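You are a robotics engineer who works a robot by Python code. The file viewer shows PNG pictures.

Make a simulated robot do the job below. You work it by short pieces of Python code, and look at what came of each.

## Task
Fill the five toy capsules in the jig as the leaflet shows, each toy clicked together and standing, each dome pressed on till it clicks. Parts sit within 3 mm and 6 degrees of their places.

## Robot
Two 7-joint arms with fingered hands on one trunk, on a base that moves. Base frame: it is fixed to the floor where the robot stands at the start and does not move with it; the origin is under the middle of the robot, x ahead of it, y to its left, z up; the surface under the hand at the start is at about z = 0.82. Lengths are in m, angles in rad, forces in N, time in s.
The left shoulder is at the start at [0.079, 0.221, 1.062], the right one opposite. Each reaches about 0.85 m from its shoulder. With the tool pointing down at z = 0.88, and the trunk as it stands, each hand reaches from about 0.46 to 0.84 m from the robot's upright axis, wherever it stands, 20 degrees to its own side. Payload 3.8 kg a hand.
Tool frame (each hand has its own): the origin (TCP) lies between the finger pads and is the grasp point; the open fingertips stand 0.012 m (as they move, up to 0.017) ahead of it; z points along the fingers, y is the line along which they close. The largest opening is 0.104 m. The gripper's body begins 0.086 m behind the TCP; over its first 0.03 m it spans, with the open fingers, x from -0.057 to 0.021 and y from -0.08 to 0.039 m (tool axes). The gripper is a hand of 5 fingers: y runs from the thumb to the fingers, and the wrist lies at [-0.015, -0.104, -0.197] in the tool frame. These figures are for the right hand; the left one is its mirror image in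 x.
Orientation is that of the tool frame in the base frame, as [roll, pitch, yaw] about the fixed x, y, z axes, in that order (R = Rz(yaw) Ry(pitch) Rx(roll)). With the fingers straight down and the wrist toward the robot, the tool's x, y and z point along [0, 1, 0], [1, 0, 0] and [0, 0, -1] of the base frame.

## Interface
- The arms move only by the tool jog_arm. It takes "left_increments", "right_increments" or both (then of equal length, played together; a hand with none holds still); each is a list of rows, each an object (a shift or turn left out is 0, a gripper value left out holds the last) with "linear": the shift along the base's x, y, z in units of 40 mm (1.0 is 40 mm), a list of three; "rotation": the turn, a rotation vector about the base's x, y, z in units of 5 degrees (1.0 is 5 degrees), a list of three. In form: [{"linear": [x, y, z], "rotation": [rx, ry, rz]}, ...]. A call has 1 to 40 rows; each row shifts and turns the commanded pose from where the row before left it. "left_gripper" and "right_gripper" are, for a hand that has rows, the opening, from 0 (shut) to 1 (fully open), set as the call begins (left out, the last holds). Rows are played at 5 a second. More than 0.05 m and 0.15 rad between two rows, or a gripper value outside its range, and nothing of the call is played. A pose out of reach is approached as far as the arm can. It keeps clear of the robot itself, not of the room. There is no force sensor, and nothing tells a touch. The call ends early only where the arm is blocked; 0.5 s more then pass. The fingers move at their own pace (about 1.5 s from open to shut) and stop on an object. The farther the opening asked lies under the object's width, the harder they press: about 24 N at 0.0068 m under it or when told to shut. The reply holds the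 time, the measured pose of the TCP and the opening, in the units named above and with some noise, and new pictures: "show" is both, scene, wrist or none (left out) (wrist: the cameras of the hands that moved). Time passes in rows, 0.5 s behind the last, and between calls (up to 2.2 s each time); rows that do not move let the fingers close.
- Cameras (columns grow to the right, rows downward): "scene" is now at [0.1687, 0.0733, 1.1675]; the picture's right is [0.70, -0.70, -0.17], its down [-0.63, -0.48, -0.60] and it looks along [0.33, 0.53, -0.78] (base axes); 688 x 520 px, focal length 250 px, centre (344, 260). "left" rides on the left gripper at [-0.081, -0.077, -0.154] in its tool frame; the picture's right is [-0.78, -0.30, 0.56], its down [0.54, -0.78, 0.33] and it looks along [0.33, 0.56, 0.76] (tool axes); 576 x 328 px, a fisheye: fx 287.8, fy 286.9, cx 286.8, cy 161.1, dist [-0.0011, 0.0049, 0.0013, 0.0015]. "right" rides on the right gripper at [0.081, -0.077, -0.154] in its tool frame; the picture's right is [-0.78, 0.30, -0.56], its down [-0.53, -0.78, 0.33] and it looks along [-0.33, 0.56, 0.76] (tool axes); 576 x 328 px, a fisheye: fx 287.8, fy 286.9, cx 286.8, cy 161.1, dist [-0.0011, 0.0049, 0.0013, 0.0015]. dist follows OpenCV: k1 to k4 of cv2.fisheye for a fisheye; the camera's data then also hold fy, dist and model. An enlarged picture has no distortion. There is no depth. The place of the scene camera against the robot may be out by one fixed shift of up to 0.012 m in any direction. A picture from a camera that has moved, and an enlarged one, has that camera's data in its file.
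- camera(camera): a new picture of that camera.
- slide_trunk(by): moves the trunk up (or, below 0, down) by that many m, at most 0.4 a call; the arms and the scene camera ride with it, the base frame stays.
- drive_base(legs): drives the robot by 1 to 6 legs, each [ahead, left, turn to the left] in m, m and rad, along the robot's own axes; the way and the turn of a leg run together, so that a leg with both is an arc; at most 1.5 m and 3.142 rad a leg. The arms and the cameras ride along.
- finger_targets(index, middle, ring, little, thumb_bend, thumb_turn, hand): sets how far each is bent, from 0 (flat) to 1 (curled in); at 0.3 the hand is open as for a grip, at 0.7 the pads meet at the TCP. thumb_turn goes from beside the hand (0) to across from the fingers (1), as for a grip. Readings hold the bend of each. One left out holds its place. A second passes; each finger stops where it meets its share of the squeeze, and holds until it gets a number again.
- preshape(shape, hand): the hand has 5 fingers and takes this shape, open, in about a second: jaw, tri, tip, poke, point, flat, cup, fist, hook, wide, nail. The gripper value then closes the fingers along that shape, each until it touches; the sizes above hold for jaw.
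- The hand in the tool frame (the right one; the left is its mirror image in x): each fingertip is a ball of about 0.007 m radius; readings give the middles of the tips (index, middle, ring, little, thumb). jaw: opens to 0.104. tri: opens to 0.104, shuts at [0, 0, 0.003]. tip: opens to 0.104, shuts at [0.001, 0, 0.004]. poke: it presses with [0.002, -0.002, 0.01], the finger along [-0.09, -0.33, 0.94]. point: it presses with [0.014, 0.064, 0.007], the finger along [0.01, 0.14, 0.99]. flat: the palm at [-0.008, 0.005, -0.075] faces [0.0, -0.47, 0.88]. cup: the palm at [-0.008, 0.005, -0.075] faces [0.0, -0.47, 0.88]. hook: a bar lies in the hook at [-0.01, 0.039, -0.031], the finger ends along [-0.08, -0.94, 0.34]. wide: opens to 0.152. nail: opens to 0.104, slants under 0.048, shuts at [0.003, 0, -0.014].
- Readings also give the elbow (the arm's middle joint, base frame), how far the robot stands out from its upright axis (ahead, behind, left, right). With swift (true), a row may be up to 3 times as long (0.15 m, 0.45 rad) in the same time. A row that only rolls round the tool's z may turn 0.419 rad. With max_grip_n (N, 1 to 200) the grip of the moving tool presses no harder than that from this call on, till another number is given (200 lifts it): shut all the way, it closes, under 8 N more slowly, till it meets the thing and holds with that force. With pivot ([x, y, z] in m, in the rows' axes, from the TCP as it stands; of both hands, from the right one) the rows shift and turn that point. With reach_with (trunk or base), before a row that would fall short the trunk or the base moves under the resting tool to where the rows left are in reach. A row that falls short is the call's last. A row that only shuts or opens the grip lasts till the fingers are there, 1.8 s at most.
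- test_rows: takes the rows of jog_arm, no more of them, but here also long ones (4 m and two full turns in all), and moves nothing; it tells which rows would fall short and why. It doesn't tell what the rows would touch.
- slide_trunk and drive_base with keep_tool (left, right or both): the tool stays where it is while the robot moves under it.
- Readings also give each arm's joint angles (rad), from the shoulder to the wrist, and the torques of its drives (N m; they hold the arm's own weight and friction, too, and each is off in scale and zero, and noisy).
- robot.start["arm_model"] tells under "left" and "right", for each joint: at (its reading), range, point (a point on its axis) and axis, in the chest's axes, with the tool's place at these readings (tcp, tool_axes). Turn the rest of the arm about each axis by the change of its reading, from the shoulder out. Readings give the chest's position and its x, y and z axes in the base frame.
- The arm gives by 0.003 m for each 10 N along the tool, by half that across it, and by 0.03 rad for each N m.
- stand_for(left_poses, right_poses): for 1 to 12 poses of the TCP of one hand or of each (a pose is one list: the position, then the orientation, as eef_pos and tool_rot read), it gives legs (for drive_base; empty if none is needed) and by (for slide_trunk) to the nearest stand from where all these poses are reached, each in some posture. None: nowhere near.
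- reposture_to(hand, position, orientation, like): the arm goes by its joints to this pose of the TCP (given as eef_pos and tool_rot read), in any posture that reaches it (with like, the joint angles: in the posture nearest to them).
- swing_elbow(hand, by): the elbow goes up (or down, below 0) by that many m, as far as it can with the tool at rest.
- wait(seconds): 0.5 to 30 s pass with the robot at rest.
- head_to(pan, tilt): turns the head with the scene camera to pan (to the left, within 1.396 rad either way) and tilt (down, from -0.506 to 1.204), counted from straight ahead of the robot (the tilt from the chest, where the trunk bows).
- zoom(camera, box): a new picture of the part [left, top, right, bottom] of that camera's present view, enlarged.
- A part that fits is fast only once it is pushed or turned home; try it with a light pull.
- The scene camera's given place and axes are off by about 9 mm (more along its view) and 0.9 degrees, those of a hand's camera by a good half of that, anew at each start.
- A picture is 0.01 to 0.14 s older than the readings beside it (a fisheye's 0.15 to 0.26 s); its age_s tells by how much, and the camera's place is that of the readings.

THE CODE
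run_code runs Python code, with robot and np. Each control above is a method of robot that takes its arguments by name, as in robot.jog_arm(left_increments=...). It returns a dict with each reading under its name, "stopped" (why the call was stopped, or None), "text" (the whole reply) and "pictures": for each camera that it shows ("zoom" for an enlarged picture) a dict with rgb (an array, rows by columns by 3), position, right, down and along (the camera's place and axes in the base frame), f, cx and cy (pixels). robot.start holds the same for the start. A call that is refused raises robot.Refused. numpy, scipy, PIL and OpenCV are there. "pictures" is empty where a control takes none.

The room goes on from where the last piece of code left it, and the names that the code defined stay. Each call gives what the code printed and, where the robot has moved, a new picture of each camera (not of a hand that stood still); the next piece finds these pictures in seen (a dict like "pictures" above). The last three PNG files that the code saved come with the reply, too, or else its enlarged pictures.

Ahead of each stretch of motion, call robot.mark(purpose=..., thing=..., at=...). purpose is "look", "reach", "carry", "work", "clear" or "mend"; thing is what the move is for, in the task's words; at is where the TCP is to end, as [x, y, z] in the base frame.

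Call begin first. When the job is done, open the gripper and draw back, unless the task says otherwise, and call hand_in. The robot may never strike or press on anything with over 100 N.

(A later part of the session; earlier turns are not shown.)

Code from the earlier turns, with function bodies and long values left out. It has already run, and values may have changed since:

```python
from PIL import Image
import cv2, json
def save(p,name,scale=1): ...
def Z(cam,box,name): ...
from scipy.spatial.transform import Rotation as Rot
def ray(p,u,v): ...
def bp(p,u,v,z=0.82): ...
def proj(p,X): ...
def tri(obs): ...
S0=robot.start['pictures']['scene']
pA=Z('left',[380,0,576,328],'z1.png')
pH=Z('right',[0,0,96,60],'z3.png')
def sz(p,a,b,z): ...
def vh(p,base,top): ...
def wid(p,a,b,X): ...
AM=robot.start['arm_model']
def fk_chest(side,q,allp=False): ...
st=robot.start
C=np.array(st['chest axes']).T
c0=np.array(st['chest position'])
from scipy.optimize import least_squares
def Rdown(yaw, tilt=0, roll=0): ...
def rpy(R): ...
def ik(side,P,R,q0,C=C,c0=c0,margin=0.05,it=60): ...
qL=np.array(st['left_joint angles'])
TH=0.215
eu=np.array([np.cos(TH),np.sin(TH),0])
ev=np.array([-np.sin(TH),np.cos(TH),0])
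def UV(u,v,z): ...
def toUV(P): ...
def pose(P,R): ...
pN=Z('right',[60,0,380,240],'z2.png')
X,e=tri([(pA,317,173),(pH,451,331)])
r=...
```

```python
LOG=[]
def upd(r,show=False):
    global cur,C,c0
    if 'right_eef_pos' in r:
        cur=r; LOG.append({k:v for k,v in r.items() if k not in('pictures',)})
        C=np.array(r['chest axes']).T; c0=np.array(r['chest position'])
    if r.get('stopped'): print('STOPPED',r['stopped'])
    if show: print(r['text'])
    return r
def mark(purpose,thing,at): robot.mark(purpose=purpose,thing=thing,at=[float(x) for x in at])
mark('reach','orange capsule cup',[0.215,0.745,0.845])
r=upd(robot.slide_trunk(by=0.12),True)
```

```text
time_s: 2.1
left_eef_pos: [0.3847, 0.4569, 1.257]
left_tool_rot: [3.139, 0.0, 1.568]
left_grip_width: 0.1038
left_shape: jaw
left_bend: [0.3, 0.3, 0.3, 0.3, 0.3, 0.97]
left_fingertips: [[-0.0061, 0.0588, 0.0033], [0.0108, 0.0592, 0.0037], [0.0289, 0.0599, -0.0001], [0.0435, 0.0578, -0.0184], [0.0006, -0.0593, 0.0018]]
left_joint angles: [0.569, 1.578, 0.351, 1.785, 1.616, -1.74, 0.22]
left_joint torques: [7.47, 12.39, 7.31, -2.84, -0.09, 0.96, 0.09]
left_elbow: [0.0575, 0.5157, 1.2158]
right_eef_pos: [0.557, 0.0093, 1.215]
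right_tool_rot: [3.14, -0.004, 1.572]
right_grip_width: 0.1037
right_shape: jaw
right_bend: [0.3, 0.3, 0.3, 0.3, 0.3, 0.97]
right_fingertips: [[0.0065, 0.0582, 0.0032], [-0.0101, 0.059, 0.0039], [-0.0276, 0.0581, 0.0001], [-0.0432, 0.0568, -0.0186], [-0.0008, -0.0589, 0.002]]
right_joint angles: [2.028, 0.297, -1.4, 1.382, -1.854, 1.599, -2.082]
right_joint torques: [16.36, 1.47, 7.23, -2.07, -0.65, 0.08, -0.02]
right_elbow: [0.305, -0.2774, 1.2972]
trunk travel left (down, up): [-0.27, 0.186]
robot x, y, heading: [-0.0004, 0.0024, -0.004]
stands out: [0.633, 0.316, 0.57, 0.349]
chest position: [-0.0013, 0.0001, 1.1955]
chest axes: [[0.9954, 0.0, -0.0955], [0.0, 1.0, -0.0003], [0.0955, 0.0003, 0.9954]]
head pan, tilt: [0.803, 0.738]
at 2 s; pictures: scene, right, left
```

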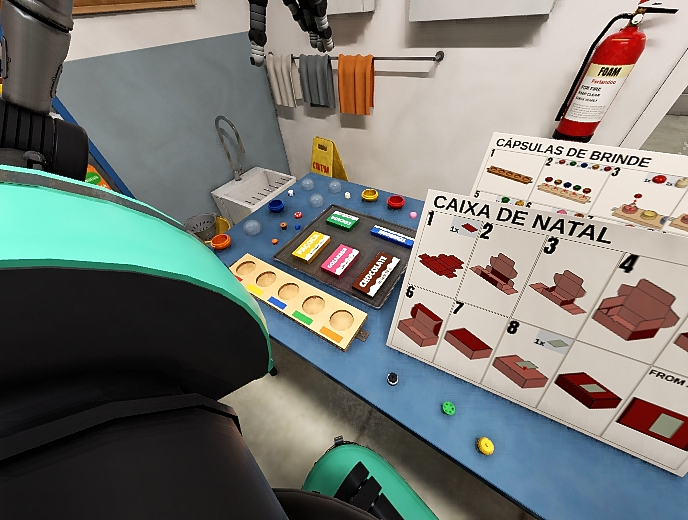

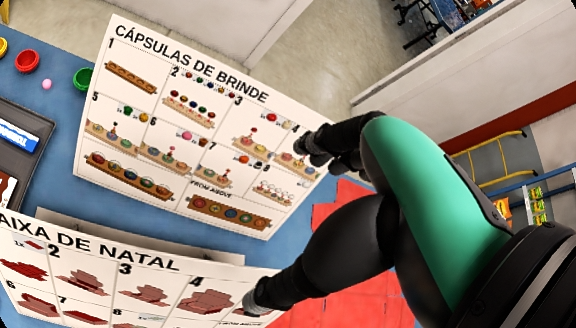

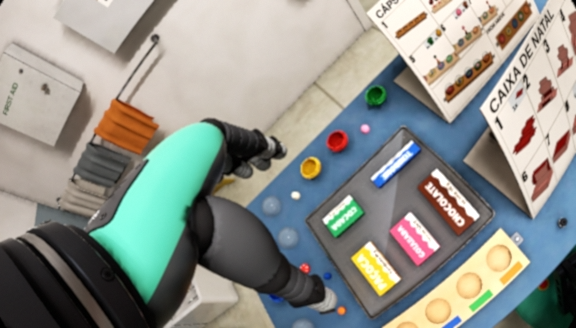

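```python
S1,L1,R1=seen['scene'],seen['left'],seen['right']
pF2=Z('right',[185,185,270,240],'z1.png')
pG2=Z('right',[82,145,165,205],'z2.png')
pH2=Z('right',[225,100,325,200],'z3.png')
def ikb(side,P,R,C,c0,seeds):
    best=None
    for q0 in seeds:
        q,e,pts=ik(side,P,R,q0,C,c0,margin=0.08)
        if e<1e-3:
            sc=min(pts[3][2],1.05)+min(-pts[3][1],0.28)
            if best is None or sc>best[0]: best=(sc,q,pts)
    return best
seeds=[np.array(cur['right_joint angles']),np.array([0.6,0.6,-0.6,1.8,-1.6,1.4,-0.5]),np.array([0.3,1.0,-0.6,1.8,-1.6,1.4,-0.3])]
for yaw in (0,0.5,1.0):
    print('yaw',yaw)
    for y in (-0.4,-0.25,-0.1,0.05):
        row=''
        for x in (0.3,0.35,0.4,0.45,0.5,0.6,0.65,0.7,0.74,0.78):
            b=ikb('right',[x,y,0.85],Rdown(yaw),C,c0,seeds)
            row+=' %11s'%('%.2f/%.2f'%(b[2][3][1],b[2][3][2]) if b else '-')
        print('%5.2f'%y,row)
```

```text
yaw 0
-0.40   -0.49/1.21  -0.51/1.20  -0.51/1.19  -0.51/1.18  -0.51/1.17  -0.47/1.15  -0.44/1.14           -           -           -
-0.25            -           -  -0.51/1.17  -0.50/1.16  -0.48/1.16  -0.44/1.15  -0.40/1.14  -0.36/1.13  -0.29/1.12           -
-0.10            -  -0.43/1.14  -0.43/1.14  -0.42/1.14  -0.40/1.14  -0.36/1.14  -0.32/1.13  -0.28/1.13  -0.17/1.12           -
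 0.05   -0.28/1.04  -0.29/1.04  -0.29/1.05  -0.29/1.06  -0.28/1.07  -0.24/1.08  -0.19/1.10           -           -           -
yaw 0.5
-0.40   -0.46/1.36  -0.44/1.35  -0.42/1.35  -0.41/1.33           -           -           -           -           -           -
-0.25            -  -0.51/1.18  -0.51/1.17  -0.50/1.16  -0.49/1.16           -           -           -           -           -
-0.10            -  -0.47/1.14  -0.46/1.14  -0.44/1.14  -0.43/1.14  -0.38/1.13  -0.34/1.13           -           -           -
 0.05   -0.32/1.13  -0.33/1.13  -0.33/1.13  -0.33/1.13  -0.31/1.13  -0.27/1.13  -0.22/1.12           -           -           -
yaw 1.0
-0.40   -0.44/1.35  -0.43/1.34  -0.41/1.33  -0.50/1.11  -0.48/1.08  -0.40/1.08           -           -           -           -
-0.25   -0.46/1.33  -0.51/1.23  -0.50/1.11  -0.48/1.07  -0.45/1.04  -0.39/1.04  -0.34/1.07           -           -           -
-0.10            -  -0.48/1.14  -0.46/1.16  -0.41/1.25  -0.37/0.99  -0.32/1.02  -0.28/1.05           -           -           -
 0.05   -0.37/1.12  -0.37/1.12  -0.36/1.12  -0.35/1.12  -0.33/1.12  -0.22/1.02  -0.17/1.08           -           -           -
at 2 s; pictures: z1.png, z2.png, z3.png
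```

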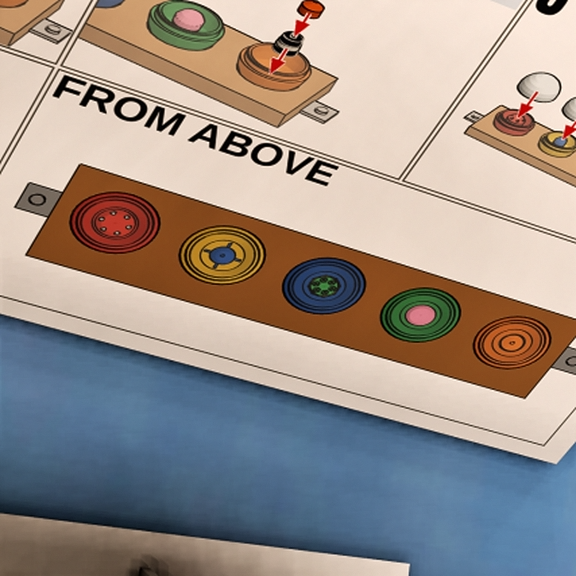

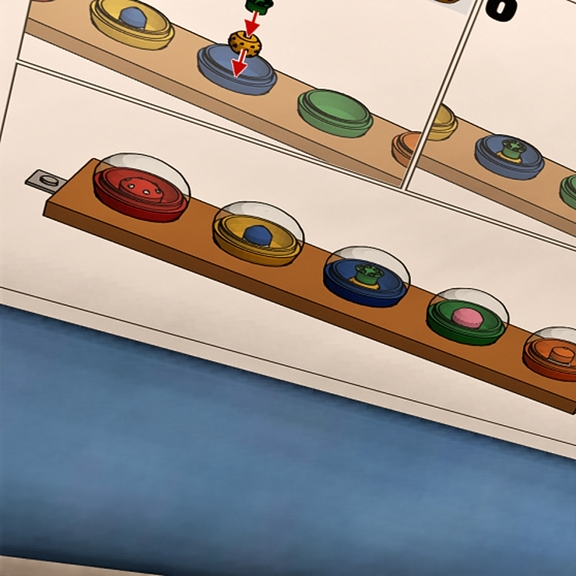

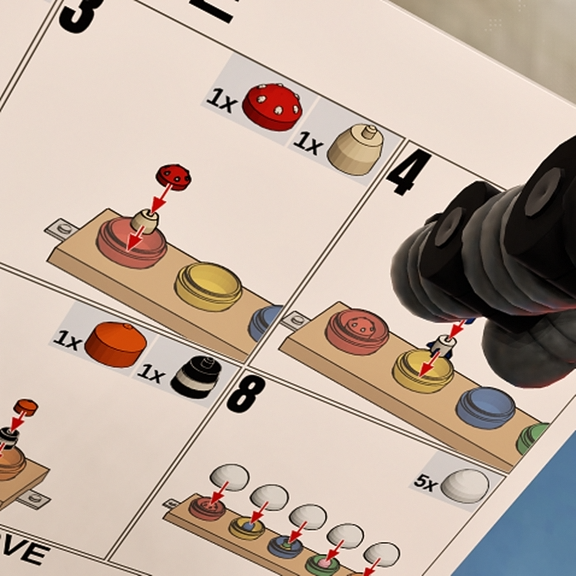

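```python
def tcp(side='right'):
    return np.array(cur[side+'_eef_pos']),Rot.from_euler('xyz',cur[side+'_tool_rot']).as_matrix()
def row(dp,dr): return {'linear':[float(x) for x in np.array(dp)/0.04],'rotation':[float(x) for x in np.array(dr)/np.radians(5)]}
def trows(wps):
    P,R=tcp(); rows=[]
    for p,r in wps:
        rows.append(row(np.array(p)-P,Rot.from_matrix(r@R.T).as_rotvec())); P,R=np.array(p),r
    return robot.test_rows(right_increments=rows)
for y in (-0.35,-0.2,-0.05,0.05):
  for yaw in (0,0.5):
    for x in (0.32,0.36,0.40,0.68,0.72,0.75):
        r=trows([([0.55,y,0.9],Rdown(yaw)),([x,y,0.85],Rdown(yaw))]); print(x,y,yaw,r['text'][:150].replace('\n',' | '))
```

```text
0.32 -0.35 0 every row is in reach | right fingertips at the last pose, as now bent (base frame): [[0.377, -0.344, 0.849], [0.378, -0.361, 0.848], [0.378, -0.378, 0.
0.36 -0.35 0 every row is in reach | right fingertips at the last pose, as now bent (base frame): [[0.417, -0.344, 0.849], [0.418, -0.361, 0.848], [0.418, -0.378, 0.
0.4 -0.35 0 every row is in reach | right fingertips at the last pose, as now bent (base frame): [[0.457, -0.344, 0.849], [0.458, -0.361, 0.848], [0.458, -0.378, 0.
0.68 -0.35 0 every row is in reach | right fingertips at the last pose, as now bent (base frame): [[0.737, -0.344, 0.849], [0.738, -0.361, 0.848], [0.738, -0.378, 0.
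0.72 -0.35 0 right hand would fall short: row 2 (row 2: joint 7 at its end (1 is at the shoulder); short by 0.005 m and 0.0 rad; another posture of the arm reaches
0.75 -0.35 0 right hand would fall short: row 2 (row 2: joint 7 at its end (1 is at the shoulder); short by 0.034 m and 0.0 rad; the last pose is in reach with the
0.32 -0.35 0.5 right hand would fall short: row 1, 2 (row 1: joint 7 at its end (1 is at the shoulder); short by 0.059 m and 0.087 rad; another posture of the arm re
0.36 -0.35 0.5 right hand would fall short: row 1, 2 (row 1: joint 7 at its end (1 is at the shoulder); short by 0.059 m and 0.087 rad; another posture of the arm re
0.4 -0.35 0.5 right hand would fall short: row 1, 2 (row 1: joint 7 at its end (1 is at the shoulder); short by 0.059 m and 0.087 rad; another posture of the arm re
0.68 -0.35 0.5 right hand would fall short: row 1, 2 (row 1: joint 7 at its end (1 is at the shoulder); short by 0.059 m and 0.087 rad; another posture of the arm re
0.72 -0.35 0.5 right hand would fall short: row 1, 2 (row 1: joint 7 at its end (1 is at the shoulder); short by 0.059 m and 0.087 rad; the last pose is in reach wit
0.75 -0.35 0.5 right hand would fall short: row 1, 2 (row 1: joint 7 at its end (1 is at the shoulder); short by 0.059 m and 0.087 rad; the last pose is in reach wit
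0.32 -0.2 0 right hand would fall short: row 2 (row 2: joint 4 at its end (1 is at the shoulder); short by 0.03 m and 0.0 rad; the last pose is in reach with the 
0.36 -0.2 0 every row is in reach | right fingertips at the last pose, as now bent (base frame): [[0.417, -0.194, 0.849], [0.418, -0.211, 0.848], [0.418, -0.228, 0.
0.4 -0.2 0 every row is in reach | right fingertips at the last pose, as now bent (base frame): [[0.457, -0.194, 0.849], [0.458, -0.211, 0.848], [0.458, -0.228, 0.
0.68 -0.2 0 every row is in reach | right fingertips at the last pose, as now bent (base frame): [[0.737, -0.194, 0.849], [0.738, -0.211, 0.848], [0.738, -0.228, 0.
0.72 -0.2 0 every row is in reach | right fingertips at the last pose, as now bent (base frame): [[0.777, -0.194, 0.849], [0.778, -0.211, 0.848], [0.778, -0.228, 0.
0.75 -0.2 0 right hand would fall short: row 2 (row 2: the arm is stretched; short by 0.004 m and 0.0 rad; the last pose is in reach with the trunk moved by -0.1 
0.32 -0.2 0.5 every row is in reach | right fingertips at the last pose, as now bent (base frame): [[0.367, -0.167, 0.849], [0.376, -0.181, 0.848], [0.384, -0.196, 0.
0.36 -0.2 0.5 every row is in reach | right fingertips at the last pose, as now bent (base frame): [[0.407, -0.167, 0.849], [0.416, -0.181, 0.848], [0.424, -0.196, 0.
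0.4 -0.2 0.5 every row is in reach | right fingertips at the last pose, as now bent (base frame): [[0.447, -0.167, 0.849], [0.456, -0.181, 0.848], [0.464, -0.196, 0.
0.68 -0.2 0.5 right hand would fall short: row 2 (row 2: joint 7 at its end (1 is at the shoulder); short by 0.056 m and 0.0 rad; another posture of the arm reaches
0.72 -0.2 0.5 right hand would fall short: row 2 (row 2: joint 7 at its end (1 is at the shoulder); short by 0.096 m and 0.0 rad; another posture of the arm reaches
0.75 -0.2 0.5 right hand would fall short: row 2 (row 2: joint 7 at its end (1 is at the shoulder); short by 0.128 m and 0.0 rad; the last pose is in reach with the
0.32 -0.05 0 every row is in reach | right fingertips at the last pose, as now bent (base frame): [[0.377, -0.044, 0.849], [0.378, -0.061, 0.848], [0.378, -0.078, 0.
0.36 -0.05 0 every row is in reach | right fingertips at the last pose, as now bent (base frame): [[0.417, -0.044, 0.849], [0.418, -0.061, 0.848], [0.418, -0.078, 0.
0.4 -0.05 0 every row is in reach | right fingertips at the last pose, as now bent (base frame): [[0.457, -0.044, 0.849], [0.458, -0.061, 0.848], [0.458, -0.078, 0.
0.68 -0.05 0 every row is in reach | right fingertips at the last pose, as now bent (base frame): [[0.737, -0.044, 0.849], [0.738, -0.061, 0.848], [0.738, -0.078, 0.
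0.72 -0.05 0 every row is in reach | right fingertips at the last pose, as now bent (base frame): [[0.777, -0.044, 0.849], [0.778, -0.061, 0.848], [0.778, -0.078, 0.
0.75 -0.05 0 right hand would fall short: row 2 (row 2: the arm is stretched; short by 0.023 m and 0.0 rad; the last pose is in reach with the trunk moved by -0.15
0.32 -0.05 0.5 every row is in reach | right fingertips at the last pose, as now bent (base frame): [[0.367, -0.017, 0.849], [0.376, -0.031, 0.848], [0.384, -0.046, 0.
0.36 -0.05 0.5 every row is in reach | right fingertips at the last pose, as now bent (base frame): [[0.407, -0.017, 0.849], [0.416, -0.031, 0.848], [0.424, -0.046, 0.
0.4 -0.05 0.5 every row is in reach | right fingertips at the last pose, as now bent (base frame): [[0.447, -0.017, 0.849], [0.456, -0.031, 0.848], [0.464, -0.046, 0.
0.68 -0.05 0.5 every row is in reach | right fingertips at the last pose, as now bent (base frame): [[0.727, -0.017, 0.849], [0.736, -0.031, 0.848], [0.744, -0.046, 0.
0.72 -0.05 0.5 right hand would fall short: row 2 (row 2: joint 7 at its end (1 is at the shoulder); short by 0.033 m and 0.0 rad; the last pose is in reach with the
0.75 -0.05 0.5 right hand would fall short: row 2 (row 2: joint 7 at its end (1 is at the shoulder); short by 0.062 m and 0.0 rad; the last pose is in reach with the
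0.32 0.05 0 every row is in reach | right fingertips at the last pose, as now bent (base frame): [[0.377, 0.056, 0.849], [0.378, 0.039, 0.848], [0.378, 0.022, 0.852
0.36 0.05 0 every row is in reach | right fingertips at the last pose, as now bent (base frame): [[0.417, 0.056, 0.849], [0.418, 0.039, 0.848], [0.418, 0.022, 0.852
0.4 0.05 0 every row is in reach | right fingertips at the last pose, as now bent (base frame): [[0.457, 0.056, 0.849], [0.458, 0.039, 0.848], [0.458, 0.022, 0.852
0.68 0.05 0 every row is in reach | right fingertips at the last pose, as now bent (base frame): [[0.737, 0.056, 0.849], [0.738, 0.039, 0.848], [0.738, 0.022, 0.852
0.72 0.05 0 right hand would fall short: row 2 (row 2: the arm is stretched; short by 0.031 m and 0.0 rad; the last pose is in reach with the trunk moved by -0.2 
0.75 0.05 0 right hand would fall short: row 2 (row 2: the arm is stretched; short by 0.06 m and 0.0 rad; the last pose is in reach with the trunk moved by -0.15 
0.32 0.05 0.5 every row is in reach | right fingertips at the last pose, as now bent (base frame): [[0.367, 0.083, 0.849], [0.376, 0.069, 0.848], [0.384, 0.054, 0.852
0.36 0.05 0.5 every row is in reach | right fingertips at the last pose, as now bent (base frame): [[0.407, 0.083, 0.849], [0.416, 0.069, 0.848], [0.424, 0.054, 0.852
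0.4 0.05 0.5 every row is in reach | right fingertips at the last pose, as now bent (base frame): [[0.447, 0.083, 0.849], [0.456, 0.069, 0.848], [0.464, 0.054, 0.852
0.68 0.05 0.5 every row is in reach | right fingertips at the last pose, as now bent (base frame): [[0.727, 0.083, 0.849], [0.736, 0.069, 0.848], [0.744, 0.054, 0.852
0.72 0.05 0.5 right hand would fall short: row 2 (row 2: joint 7 at its end (1 is at the shoulder); short by 0.036 m and 0.0 rad; the last pose is in reach with the
0.75 0.05 0.5 right hand would fall short: row 2 (row 2: joint 7 at its end (1 is at the shoulder); short by 0.064 m and 0.0 rad; the last pose is in reach with the
at 2 s; pictures: scene
```

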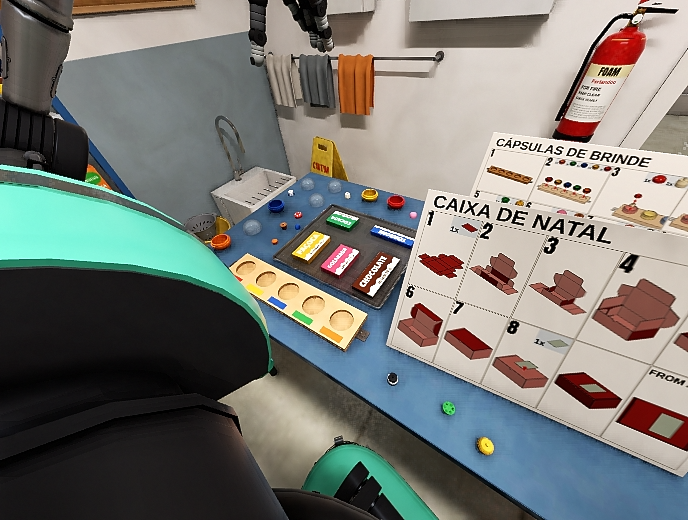

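```python
r=trows([([0.55,-0.2,0.9],Rdown(0)),([0.72,-0.2,0.85],Rdown(0))]); print(r['text']); print(r.keys())
r=trows([([0.55,-0.2,0.9],Rdown(0)),([0.72,-0.2,0.85],Rdown(0.5))]); print(r['text'])
qA=np.array(cur['right_joint angles']); qB=qA.copy(); qB[4]+=np.pi; qB[5]*=-1; qB[6]+=np.pi
print(qB, fk_chest('right',qB)[0],fk_chest('right',qA)[0])
for x,y,yaw in [(0.36,-0.3,0),(0.36,-0.3,0.5),(0.4,-0.05,0),(0.4,-0.05,0.8),(0.55,-0.2,-0.5),(0.55,-0.2,0),(0.55,-0.2,0.5),(0.55,-0.2,1.0),(0.72,-0.3,-0.4),(0.72,-0.3,0),(0.7,-0.1,0.4),(0.7,-0.1,0.0),(0.6,-0.45,0)]:
    q=qB.copy(); P0,R0_=tcp()
    for s in np.linspace(0,1,8):
        q,e,pts=ik('right',P0+(np.array([x,y,0.85])-P0)*s,Rdown(yaw*s),q,C,c0)
    print(x,y,yaw,q.round(2),round(e,4),pts[3])
```

```text
every row is in reach
right fingertips at the last pose, as now bent (base frame): [[0.777, -0.194, 0.849], [0.778, -0.211, 0.848], [0.778, -0.228, 0.852], [0.776, -0.243, 0.871], [0.66, -0.2, 0.85]]
dict_keys(['stopped', 'text', 'every row is in reach', 'right fingertips at the last pose, as now bent (base frame)', 'pictures'])
right hand would fall short: row 2 (row 2: joint 7 at its end (1 is at the shoulder); short by 0.042 m and 0.122 rad; another posture of the arm reaches the last pose; with reach_with the robot looks for a place from which the rows are in reach)
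right fingertips at the last pose, as now bent (base frame): [[0.767, -0.167, 0.849], [0.776, -0.181, 0.848], [0.784, -0.196, 0.852], [0.79, -0.21, 0.871], [0.667, -0.228, 0.85]]
[ 2.028   0.297  -1.4     1.382   1.2876 -1.599   1.0596] [0.5547 0.0085 0.0724] [0.5546 0.0084 0.0726]
0.36 -0.3 0 [ 1.39  1.68 -1.87  2.42  0.49 -0.82  1.19] 0.0002 [ 0.0323 -0.5145  1.1846]
0.36 -0.3 0.5 [ 1.34  1.73 -1.78  2.29  1.08 -0.51  0.24] 0.0 [ 0.0207 -0.5141  1.1914]
0.4 -0.05 0 [ 1.5   0.67 -1.9   2.21  0.54 -1.39  1.76] 0.0 [ 0.2799 -0.3799  1.1425]
0.4 -0.05 0.8 [ 1.41  0.91 -1.77  2.17  0.78 -0.8   0.73] 0.0 [ 0.2314 -0.4345  1.1348]
0.55 -0.2 -0.5 [ 1.51  0.8  -1.79  1.76  0.72 -1.29  1.71] 0.0 [ 0.2592 -0.4098  1.151 ]
0.55 -0.2 0 [ 1.46  0.95 -1.74  1.8   0.75 -0.94  1.19] 0.0 [ 0.2278 -0.4408  1.1479]
0.55 -0.2 0.5 [ 1.41  1.   -1.66  1.71  1.16 -0.67  0.37] 0.0002 [ 0.2131 -0.4518  1.1436]
0.55 -0.2 1.0 [ 1.31  0.95 -1.49  1.49  1.75 -0.78 -0.63] 0.0 [ 0.221  -0.441   1.1258]
0.72 -0.3 -0.4 [ 1.45  0.48 -1.64  0.74  1.04 -0.85  0.92] 0.0 [ 0.3042 -0.3289  1.1307]
0.72 -0.3 0 [ 1.41  0.53 -1.53  0.7   1.33 -0.71  0.27] 0.0 [ 0.2965 -0.3429  1.1247]
0.7 -0.1 0.4 [ 1.41  0.32 -1.54  0.81  1.33 -0.72  0.16] 0.0 [ 0.3154 -0.284   1.1191]
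0.7 -0.1 0.0 [ 1.45  0.29 -1.66  0.89  1.01 -0.84  0.86] 0.0 [ 0.3194 -0.2753  1.1284]
0.6 -0.45 0 [ 1.39  1.13 -1.62  1.25  1.43 -0.62  0.2 ] 0.0 [ 0.1826 -0.4731  1.1499]
at 2 s; pictures: scene
```

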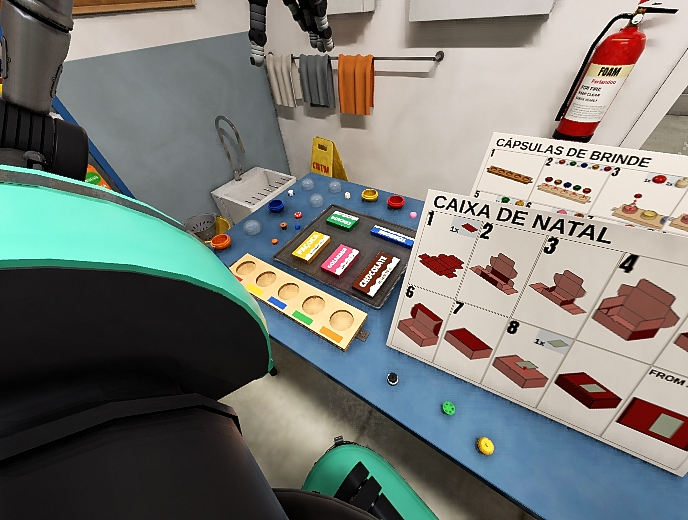

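```python
print(tri([(S0,354,408),(S1,338,438)]))
X,e=tri([(S0,286,344),(S1,274,372)]); print('leg',X,toUV(X),e, toUV(bp(S0,286,344,0)),toUV(bp(S1,274,372,0)))
for z in (0.25,0.35):
    print([bp(S0,*q,z)[:2].round(3) for q in [(308,485),(325,445),(350,415),(385,415),(420,448),(455,485),(490,520)]])
pa=Z('scene',[240,320,480,520],'z1.png')
pb=Z('left',[500,240,576,328],'z2.png')
for q in [(520,328),(535,300),(550,285),(576,262)]: print(bp(L1,*q,0.3))
```

```text
(array([0.1575, 0.2734, 0.1174]), [0.0005215030967440059, 0.0005215030967440313])
leg [ 0.1186  0.7453 -0.024 ] [ 0.2748  0.7028 -0.024 ] [0.0005320521908697516, 0.000532052190869982] [0.2725 0.689  0.    ] [0.2726 0.6913 0.    ]
[array([-0.069,  0.212]), array([0.027, 0.245]), array([0.136, 0.244]), array([0.212, 0.164]), array([0.219, 0.042]), array([ 0.217, -0.066]), array([ 0.219, -0.157])]
[array([-0.043,  0.197]), array([0.042, 0.226]), array([0.139, 0.225]), array([0.208, 0.155]), array([0.213, 0.045]), array([ 0.212, -0.051]), array([ 0.214, -0.132])]
[-0.0134  0.2789  0.3   ]
[0.0488 0.1907 0.3   ]
[0.0644 0.1188 0.3   ]
[ 0.0762 -0.0062  0.3   ]
at 2 s; pictures: z1.png, z2.png
```

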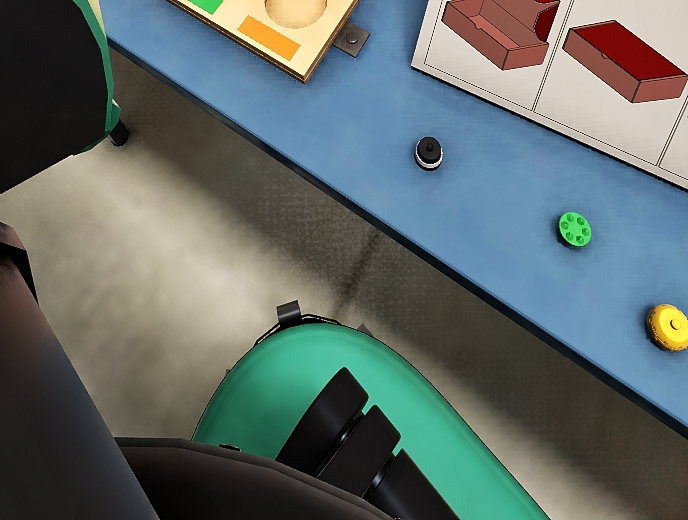

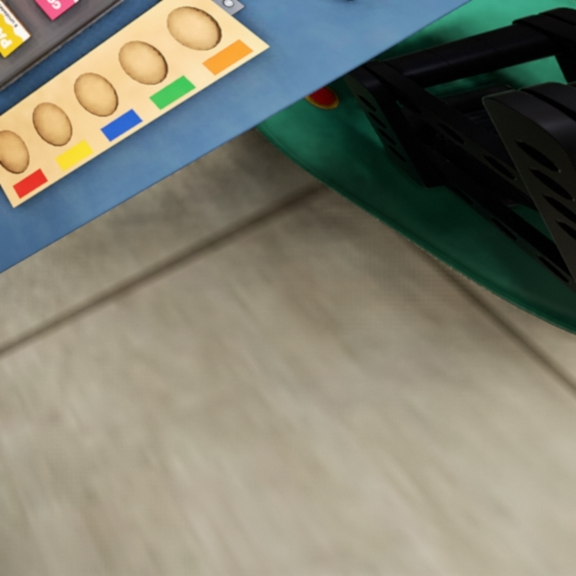

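```python
def drive_to(u,v,h,**kw):
    x,y,th=cur['robot x, y, heading']; T=UV(u,v,0)[:2]; d=T-np.array([x,y]); dth=h-th
    a=th+dth/2; k=np.sinc(dth/2/np.pi)
    loc=np.array([[np.cos(a),np.sin(a)],[-np.sin(a),np.cos(a)]])@d/k
    r=upd(robot.drive_base(legs=[[float(loc[0]),float(loc[1]),float(dth)]],**kw))
    x,y,th=cur['robot x, y, heading']; print('base uv',toUV([x,y,0])[:2],'head',round(th-TH,3),'tcp',toUV(tcp()[0]))
    return r
r=drive_to(-0.09,0.65,TH)
r=upd(robot.head_to(pan=-0.3,tilt=0.75),True)
```

```text
base uv [-0.0882  0.6455] head 0.0 tcp [0.4669 0.6553 1.216 ]
time_s: 8.7
left_eef_pos: [0.052, 1.1406, 1.258]
left_tool_rot: [3.136, -0.001, 1.785]
left_grip_width: 0.1038
left_shape: jaw
left_bend: [0.3, 0.3, 0.3, 0.3, 0.3, 0.97]
left_fingertips: [[-0.0061, 0.0588, 0.0033], [0.0108, 0.0592, 0.0037], [0.0289, 0.0599, -0.0001], [0.0435, 0.0578, -0.0184], [0.0006, -0.0593, 0.0018]]
left_joint angles: [0.567, 1.583, 0.351, 1.784, 1.62, -1.737, 0.218]
left_joint torques: [6.29, 12.03, 6.81, -2.8, -0.15, 0.86, 0.05]
left_elbow: [-0.2783, 1.1273, 1.2178]
right_eef_pos: [0.3162, 0.7403, 1.2161]
right_tool_rot: [-3.138, 0.0, 1.784]
right_grip_width: 0.1037
right_shape: jaw
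right_bend: [0.3, 0.3, 0.3, 0.3, 0.3, 0.97]
right_fingertips: [[0.0065, 0.0582, 0.0032], [-0.0101, 0.059, 0.0039], [-0.0276, 0.0581, 0.0001], [-0.0432, 0.0568, -0.0186], [-0.0008, -0.0589, 0.002]]
right_joint angles: [2.033, 0.29, -1.398, 1.372, -1.848, 1.606, -2.089]
right_joint torques: [15.81, 1.44, 7.25, -1.88, -0.74, 0.02, 0.01]
right_elbow: [0.1311, 0.4088, 1.2988]
trunk travel left (down, up): [-0.267, 0.189]
robot x, y, heading: [-0.2238, 0.6117, 0.215]
stands out: [0.632, 0.329, 0.57, 0.347]
chest position: [-0.228, 0.6115, 1.1948]
chest axes: [[0.9727, 0.2115, -0.0953], [-0.2125, 0.9772, -0.0001], [0.0931, 0.0204, 0.9954]]
head pan, tilt: [-0.3, 0.75]
at 9 s; pictures: scene, right, left
```

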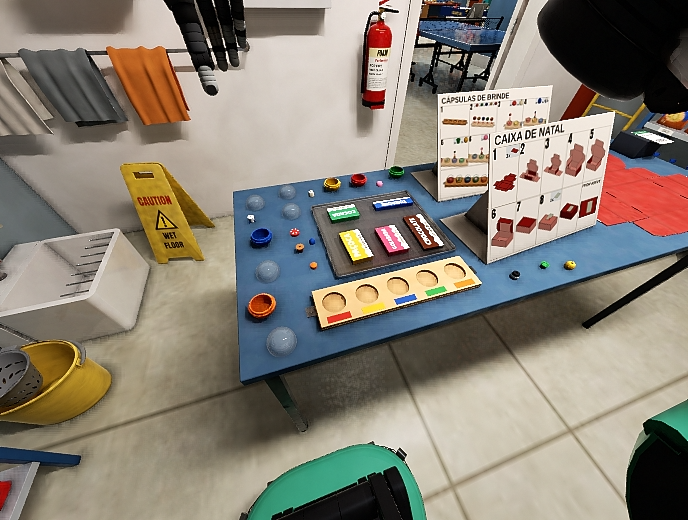

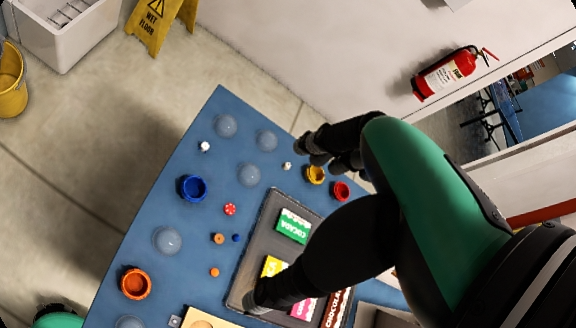

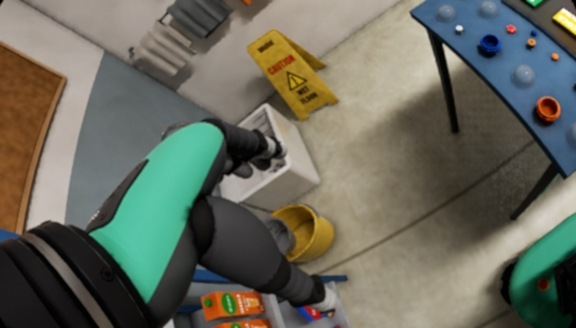

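```python
DB={}
def zoom_at(cam,X,half,name=None,key=None,grid=False):
    # zoom around 3D point X, half = half size of box in px
    p0=robot.camera(camera=cam)['pictures'][cam]
    u,v=proj(p0,X)[0]; H,W=p0['rgb'].shape[:2]
    hw=half*(W/H if cam=='scene' else 1)
    l,t,r_,b=u-hw,v-half,u+hw,v+half
    l=max(0,min(l,W-2*hw)); t=max(0,min(t,H-2*half)); 
    p=robot.zoom(camera=cam,box=[int(l),int(t),int(l+2*hw),int(t+2*half)])['pictures']['zoom']
    p['cam']=cam; p['state']=LOG[-1]; p['idx']=len(LOG)-1
    if key: DB[key]=p
    if name: save(p,name)
    return p
def ZB(cam,box,name=None,key=None):
    p=robot.zoom(camera=cam,box=box)['pictures']['zoom']; p['cam']=cam; p['state']=LOG[-1]; p['idx']=len(LOG)-1
    if key: DB[key]=p
    if name: save(p,name)
    return p
p=ZB('scene',[225,275,339,361],'z1.png','s2_ocup');print(p['f'])
p=ZB('scene',[228,195,342,281],'z2.png','s2_toys')
p=ZB('scene',[295,150,409,236],'z3.png','s2_far')
```

```text
1509.3
at 9 s; pictures: z1.png, z2.png, z3.png
```

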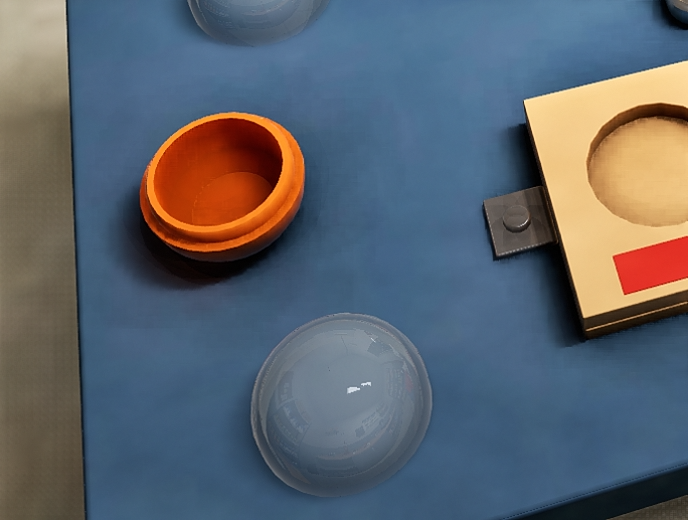

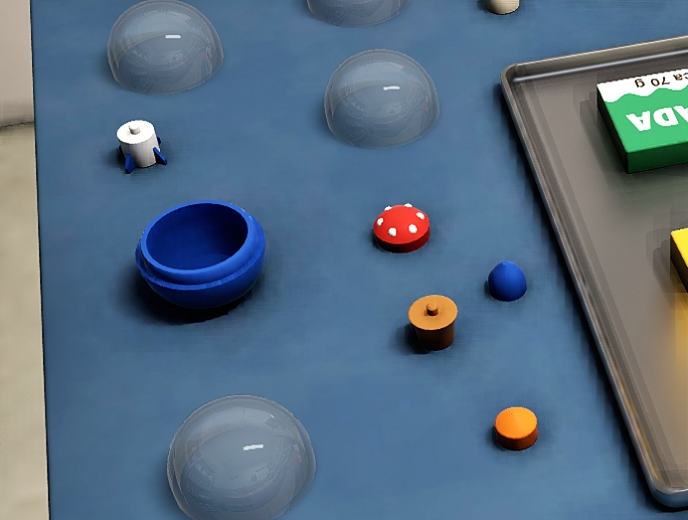

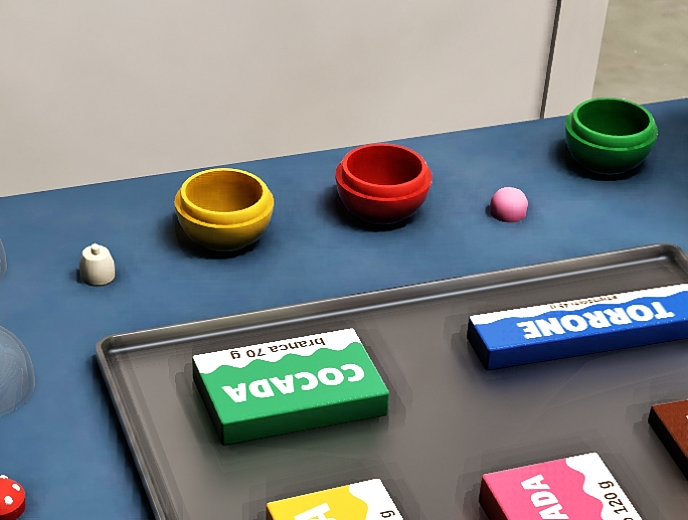

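```python
p=ZB('right',[105,255,175,325],'z1.png','r2_ocup');print(p['f'])
p=ZB('right',[168,172,264,284],'z2.png','r2_toys');print(p['f'])
p=ZB('right',[190,105,300,195],'z3.png','r2_far');print(p['f'])
```

```text
1379.2
1283.7
1436.5
at 9 s; pictures: z1.png, z2.png, z3.png
```

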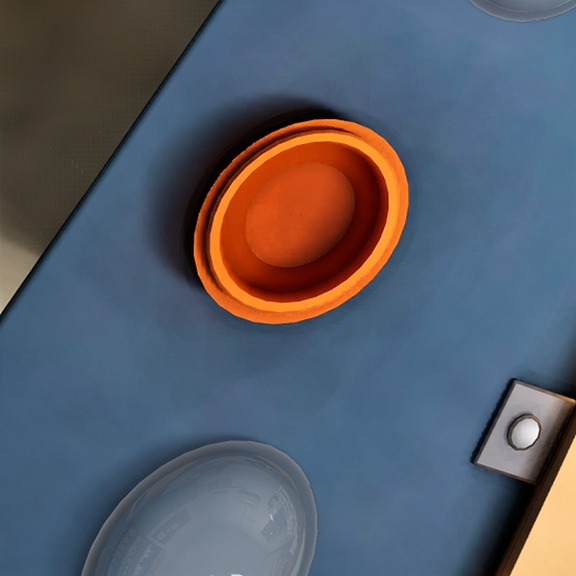

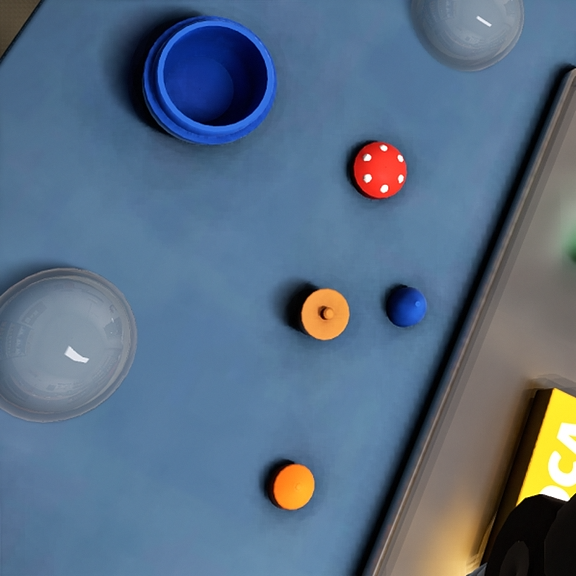

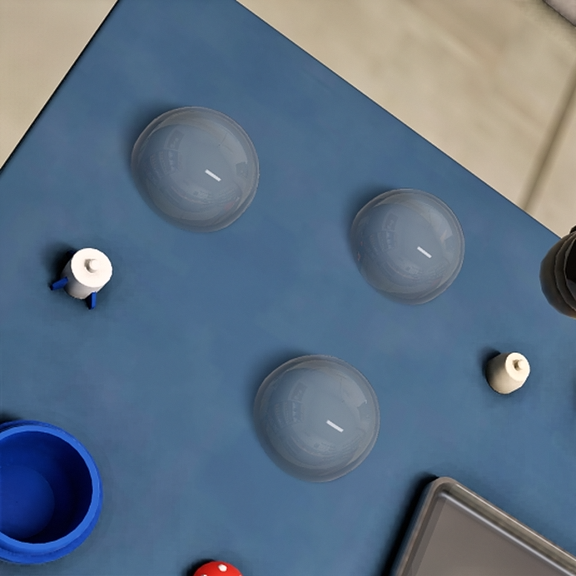

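```python
from scipy.ndimage import map_coordinates, gaussian_filter
CAL={'scene':np.zeros(6),'right':np.zeros(6),'left':np.zeros(6)}
def camR(p):
    M=np.array([p['right'],p['down'],p['along']]).T
    U,_,Vt=np.linalg.svd(M); return U@Vt
def corr(p,cal=None,dpose=None):
    if p.get('fixed'): return p
    cal=CAL[p['cam']] if cal is None else cal
    R=camR(p); pos=np.array(p['position'])+R@cal[:3]; R=R@Rot.from_rotvec(cal[3:]).as_matrix()
    q=dict(p); q.update(position=pos,right=R[:,0],down=R[:,1],along=R[:,2],fixed=True); return q
def fimg(p):
    if '_f' not in p: p['_f']=gaussian_filter(p['rgb'].astype(np.float32),(0.8,0.8,0))
    return p['_f']
def edge_search(p,uv,nrm,rng,thr=3.0):
    im=fimg(p); s=np.arange(-rng-1,rng+1.01,0.5); tg=np.c_[-nrm[:,1],nrm[:,0]]
    prof=0
    for o in (-1.5,0,1.5):
        Q=uv[:,None,:]+nrm[:,None,:]*s[None,:,None]+o*tg[:,None,:]-0.5
        prof=prof+np.stack([map_coordinates(im[...,c],[Q[...,1],Q[...,0]],order=1,mode='nearest') for c in range(3)],-1)/3
    g=np.linalg.norm(prof[:,2:]-prof[:,:-2],axis=-1); s=s[1:-1]
    w=g*np.exp(-0.5*(s/(rng*0.9))**2)
    pk=np.zeros_like(g,bool); pk[:,1:-1]=(g[:,1:-1]>=g[:,2:])&(g[:,1:-1]>=g[:,:-2])
    k=np.argmax(w*pk,1); i=np.arange(len(k)); ok=pk[i,k]&(g[i,k]>thr); k=np.clip(k,1,len(s)-2)
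    a,b,c=g[i,k-1],g[i,k],g[i,k+1]; off=s[k]+0.5*0.5*(a-c)/np.minimum(a-2*b+c,-1e-6)
    H,W=im.shape[:2]; ok&=(uv[:,0]>3)&(uv[:,0]<W-3)&(uv[:,1]>3)&(uv[:,1]<H-3)
    return uv+nrm*off[:,None],ok,b
def circ(c,r,ang,axis=None):
    A=np.c_[np.cos(ang),np.sin(ang),0*ang]; T=np.c_[-np.sin(ang),np.cos(ang),0*ang]
    if axis is not None: A=A@axis.T;T=T@axis.T
    return np.array(c)+r*A,T
def arc(p,c,a0,a1,n=60):
    # angles counted from the direction that faces the camera, degrees
    d=np.array(p['position'])-np.array(c); return np.arctan2(d[1],d[0])+np.radians(np.linspace(a0,a1,n))
def cat(L): return np.vstack([l[0] for l in L]),np.vstack([l[1] for l in L])
def efit(model,x0,pics,rngs=(8,5,3,2),sig=None,thr=3.0,masks=None,verbose=True):
    # model(x,p)->(points,tangents)
    x=np.array(x0,float); pcs=[corr(p) for p in pics]
    for rng in rngs:
        obs=[]
        for j,(p,pc) in enumerate(zip(pics,pcs)):
            X,T=model(x,pc); uv=proj(pc,X); t=proj(pc,X+1e-4*T)-uv; t/=np.linalg.norm(t,axis=1)[:,None]+1e-12
            n=np.c_[-t[:,1],t[:,0]]; m,ok,_=edge_search(p,uv,n,rng,thr)
            if masks and masks[j] is not None: ok&=masks[j](m)
            obs.append((m,n,ok))
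        def res(x):
            o=[((proj(pc,model(x,pc)[0])-m)*n).sum(1)[ok] for pc,(m,n,ok) in zip(pcs,obs)]
            if sig is not None: o.append((x-np.array(x0))/np.array(sig)*0.5)
            return np.concatenate(o)
        s=least_squares(res,x,loss='cauchy',f_scale=max(0.5,rng/4),x_scale=1e-3,diff_step=None); x=s.x
    e=res(x)
    if verbose: print('fit n',len(e),'med',np.median(np.abs(e)).round(2),'in1px',(np.abs(e)<1).mean().round(2))
    efit.obs=obs
    return x
def overlay(p,Xs,name,col=(0,255,0),crop=None,scale=1,extra=None):
    pc=corr(p); im=Image.fromarray(p['rgb']); x0=y0=0
    if crop is not None: x0,y0=int(crop[0]),int(crop[1]); im=im.crop([int(c) for c in crop])
    im=np.array(im.resize((int(im.width*scale),int(im.height*scale)),Image.BICUBIC))
    for X,c in [(Xs,col)]+(extra or []):
        if X is None or len(X)==0: continue
        for u,v in proj(pc,X):
            if abs(u)<5000 and abs(v)<5000: cv2.circle(im,(int(round(((u-x0)*scale-0.5)*16)),int(round(((v-y0)*scale-0.5)*16))),14,c,-1,cv2.LINE_AA,4)
    if name: Image.fromarray(im).save(name)
    return im
def cupm(x,p):
    cx,cy,zr,ri,ro,rs,ds,rf,df=x; c=np.array([cx,cy,zr])
    return cat([circ(c,ri,arc(p,c,0,354)),circ(c,ro,arc(p,c,0,354)),circ(c-[0,0,ds],rs,arc(p,c,-110,110)),circ(c-[0,0,df],rf,arc(p,c,110,250,30))])
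pr,ps=DB['r2_ocup'],DB['s2_ocup']
X,e=tri([(pr,302,221),(ps,219,172)]);print(X,e)
for p,(u,v) in ((pr,(302,221)),(ps,(219,172))):
    c=bp(p,u,v,0.85)
    x=efit(cupm,[c[0],c[1],0.85,0.0215,0.0245,0.028,0.006,0.015,0.025],[p],sig=[1,1,1e-5,1,1,1,1,1,1]); print(x,toUV(x[:3]))
    overlay(p,cupm(x,p)[0],'z_%s.png'%p['cam'],crop=(u-130,v-130,u+130,v+130),scale=2.5)
```

```text
[0.221  0.7523 0.8301] [0.003442466477941379, 0.003442466477941749]
fit n 219 med 0.17 in1px 0.91
[0.2236 0.7504 0.85   0.0213 0.0236 0.0274 0.0073 0.015  0.0303] [0.3786 0.6854 0.85  ]
fit n 209 med 0.12 in1px 0.94
[0.2067 0.7493 0.85   0.0217 0.0241 0.028  0.006  0.0148 0.0247] [0.3618 0.688  0.85  ]
at 9 s; pictures: z_right.png, z_scene.png
```

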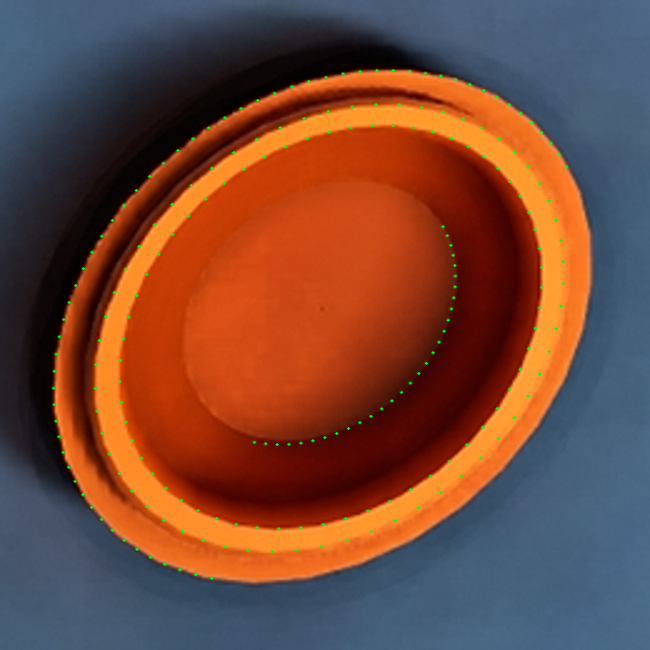

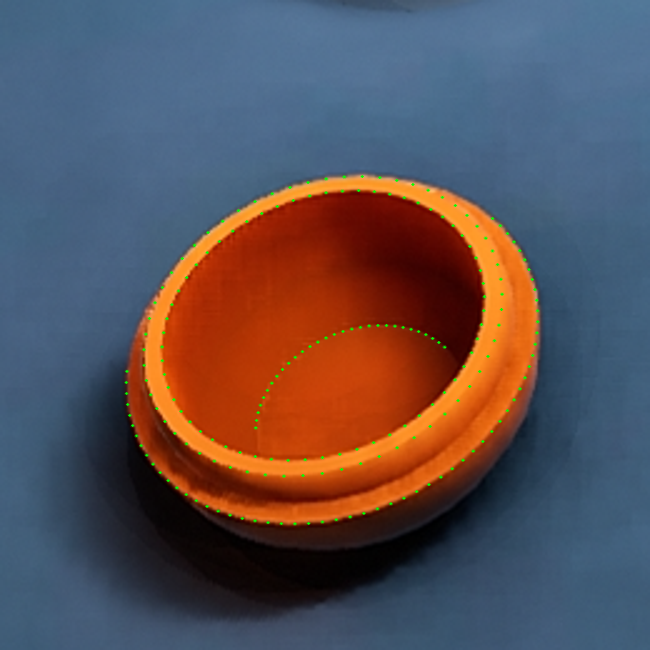

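```python
Pt=UV(0.362,0.686,0.95); Rt=Rdown(TH+0.2)
qB=np.array(cur['right_joint angles']); qB[4]+=np.pi; qB[5]*=-1; qB[6]+=np.pi
q=qB.copy(); P0,_=tcp()
for s in np.linspace(0,1,8): q,e,pts=ik('right',P0+(Pt-P0)*s,Rdown(TH+0.2*s),q,C,c0)
print(q,e,pts[3])
mark('reach','orange capsule cup',UV(0.362,0.686,0.852))
r=upd(robot.reposture_to(hand='right',position=[float(x) for x in Pt],orientation=[float(x) for x in rpy(Rt)],like=[float(x) for x in q]))
CMD=[Pt.copy(),Rt.copy()]
r=upd(robot.preshape(shape='tri',hand='right'),True)
print(Pt,rpy(Rt))
```

```text
[ 1.6644  0.4427 -1.6976  1.9814  0.8724 -1.3399  1.4567] 1.3828763807352938e-05 [0.1486 0.3661 1.187 ]
time_s: 13.7
left_eef_pos: [0.0519, 1.1407, 1.258]
left_tool_rot: [3.136, -0.001, 1.785]
left_grip_width: 0.1038
left_shape: jaw
left_bend: [0.3, 0.3, 0.3, 0.3, 0.3, 0.97]
left_fingertips: [[-0.0061, 0.0588, 0.0033], [0.0108, 0.0592, 0.0037], [0.0289, 0.0599, -0.0001], [0.0435, 0.0578, -0.0184], [0.0006, -0.0593, 0.0018]]
left_joint angles: [0.579, 1.587, 0.337, 1.784, 1.623, -1.735, 0.218]
left_joint torques: [7.19, 12.34, 6.9, -3.28, -0.15, 0.86, 0.11]
left_elbow: [-0.2783, 1.1273, 1.2178]
right_eef_pos: [0.2079, 0.7478, 0.9495]
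right_tool_rot: [-3.14, -0.003, 1.982]
right_grip_width: 0.1022
right_shape: tri
right_bend: [0.31, 0.3, 0.92, 0.93, 0.3, 0.97]
right_fingertips: [[0.0084, 0.0577, 0.003], [-0.0093, 0.059, 0.004], [-0.025, -0.008, -0.0496], [-0.0363, -0.0096, -0.0559], [-0.0008, -0.0589, 0.002]]
right_joint angles: [1.604, 0.452, -1.641, 1.986, 0.843, -1.375, 1.426]
right_joint torques: [14.16, -0.11, 8.01, -0.44, -0.83, 0.4, 0.0]
right_elbow: [0.1477, 0.3666, 1.1711]
trunk travel left (down, up): [-0.267, 0.189]
robot x, y, heading: [-0.2238, 0.6117, 0.215]
stands out: [0.53, 0.329, 0.57, 0.374]
chest position: [-0.2279, 0.6116, 1.1943]
chest axes: [[0.9727, 0.2115, -0.0958], [-0.2125, 0.9772, -0.0001], [0.0935, 0.0205, 0.9954]]
head pan, tilt: [-0.3, 0.75]
[0.2073 0.7474 0.95  ] [3.1416 0.     1.9858]
at 14 s; pictures: scene, right
```

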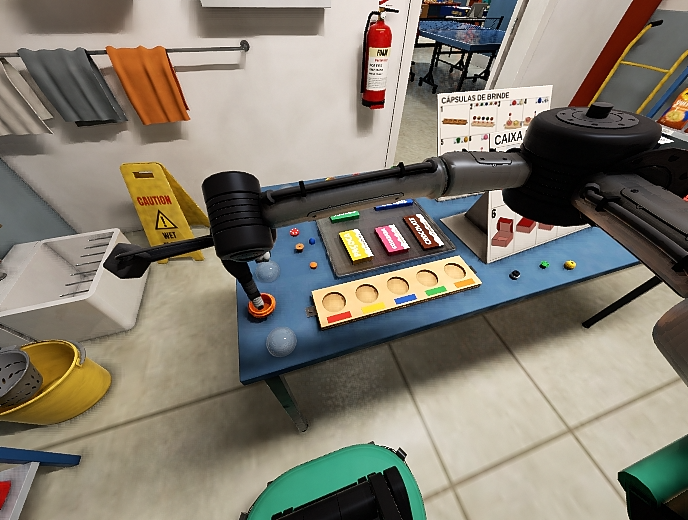

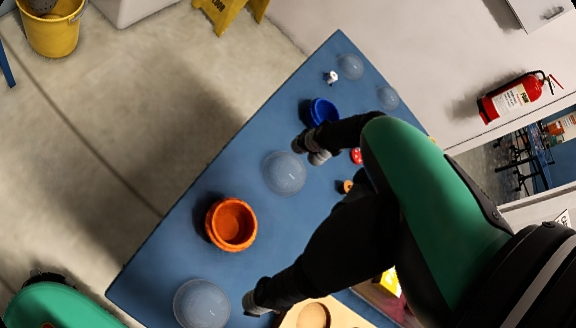

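```python
p=ZB('right',[184,177,280,273],'z1.png','r3_ocup');print(p['f'])
p=ZB('right',[275,85,371,181],None,'r3_idx')
def tipsW(state,side='right'):
    P=np.array(state[side+'_eef_pos']);R=Rot.from_euler('xyz',state[side+'_tool_rot']).as_matrix()
    return np.array(state[side+'_fingertips'])@R.T+P
def sphere_sil(c,r,p,a0=0,a1=360,n=40):
    d=np.array(c)-np.array(p['position']); L=np.linalg.norm(d); d=d/L
    e1=np.array(p['right'])-d*np.dot(d,p['right']); e1/=np.linalg.norm(e1); e2=np.cross(d,e1)
    a=np.radians(np.linspace(a0,a1,n)); rr=r*np.sqrt(1-(r/L)**2); cc=np.array(c)-d*r*r/L
    return cc+rr*(np.cos(a)[:,None]*e1+np.sin(a)[:,None]*e2), -np.sin(a)[:,None]*e1+np.cos(a)[:,None]*e2
T=tipsW(cur)
overlay(p,cat([sphere_sil(t,0.007,p) for t in T[[0,1,4]]])[0],'z2.png')
p=ZB('right',[215,250,311,328],None,'r3_th')
overlay(p,cat([sphere_sil(t,0.007,p) for t in T[[0,1,4]]])[0],'z3.png')
p=ZB('right',[300,40,410,130],None,'r3_far')
```

```text
1533.0
at 14 s; pictures: z1.png, z2.png, z3.png
```

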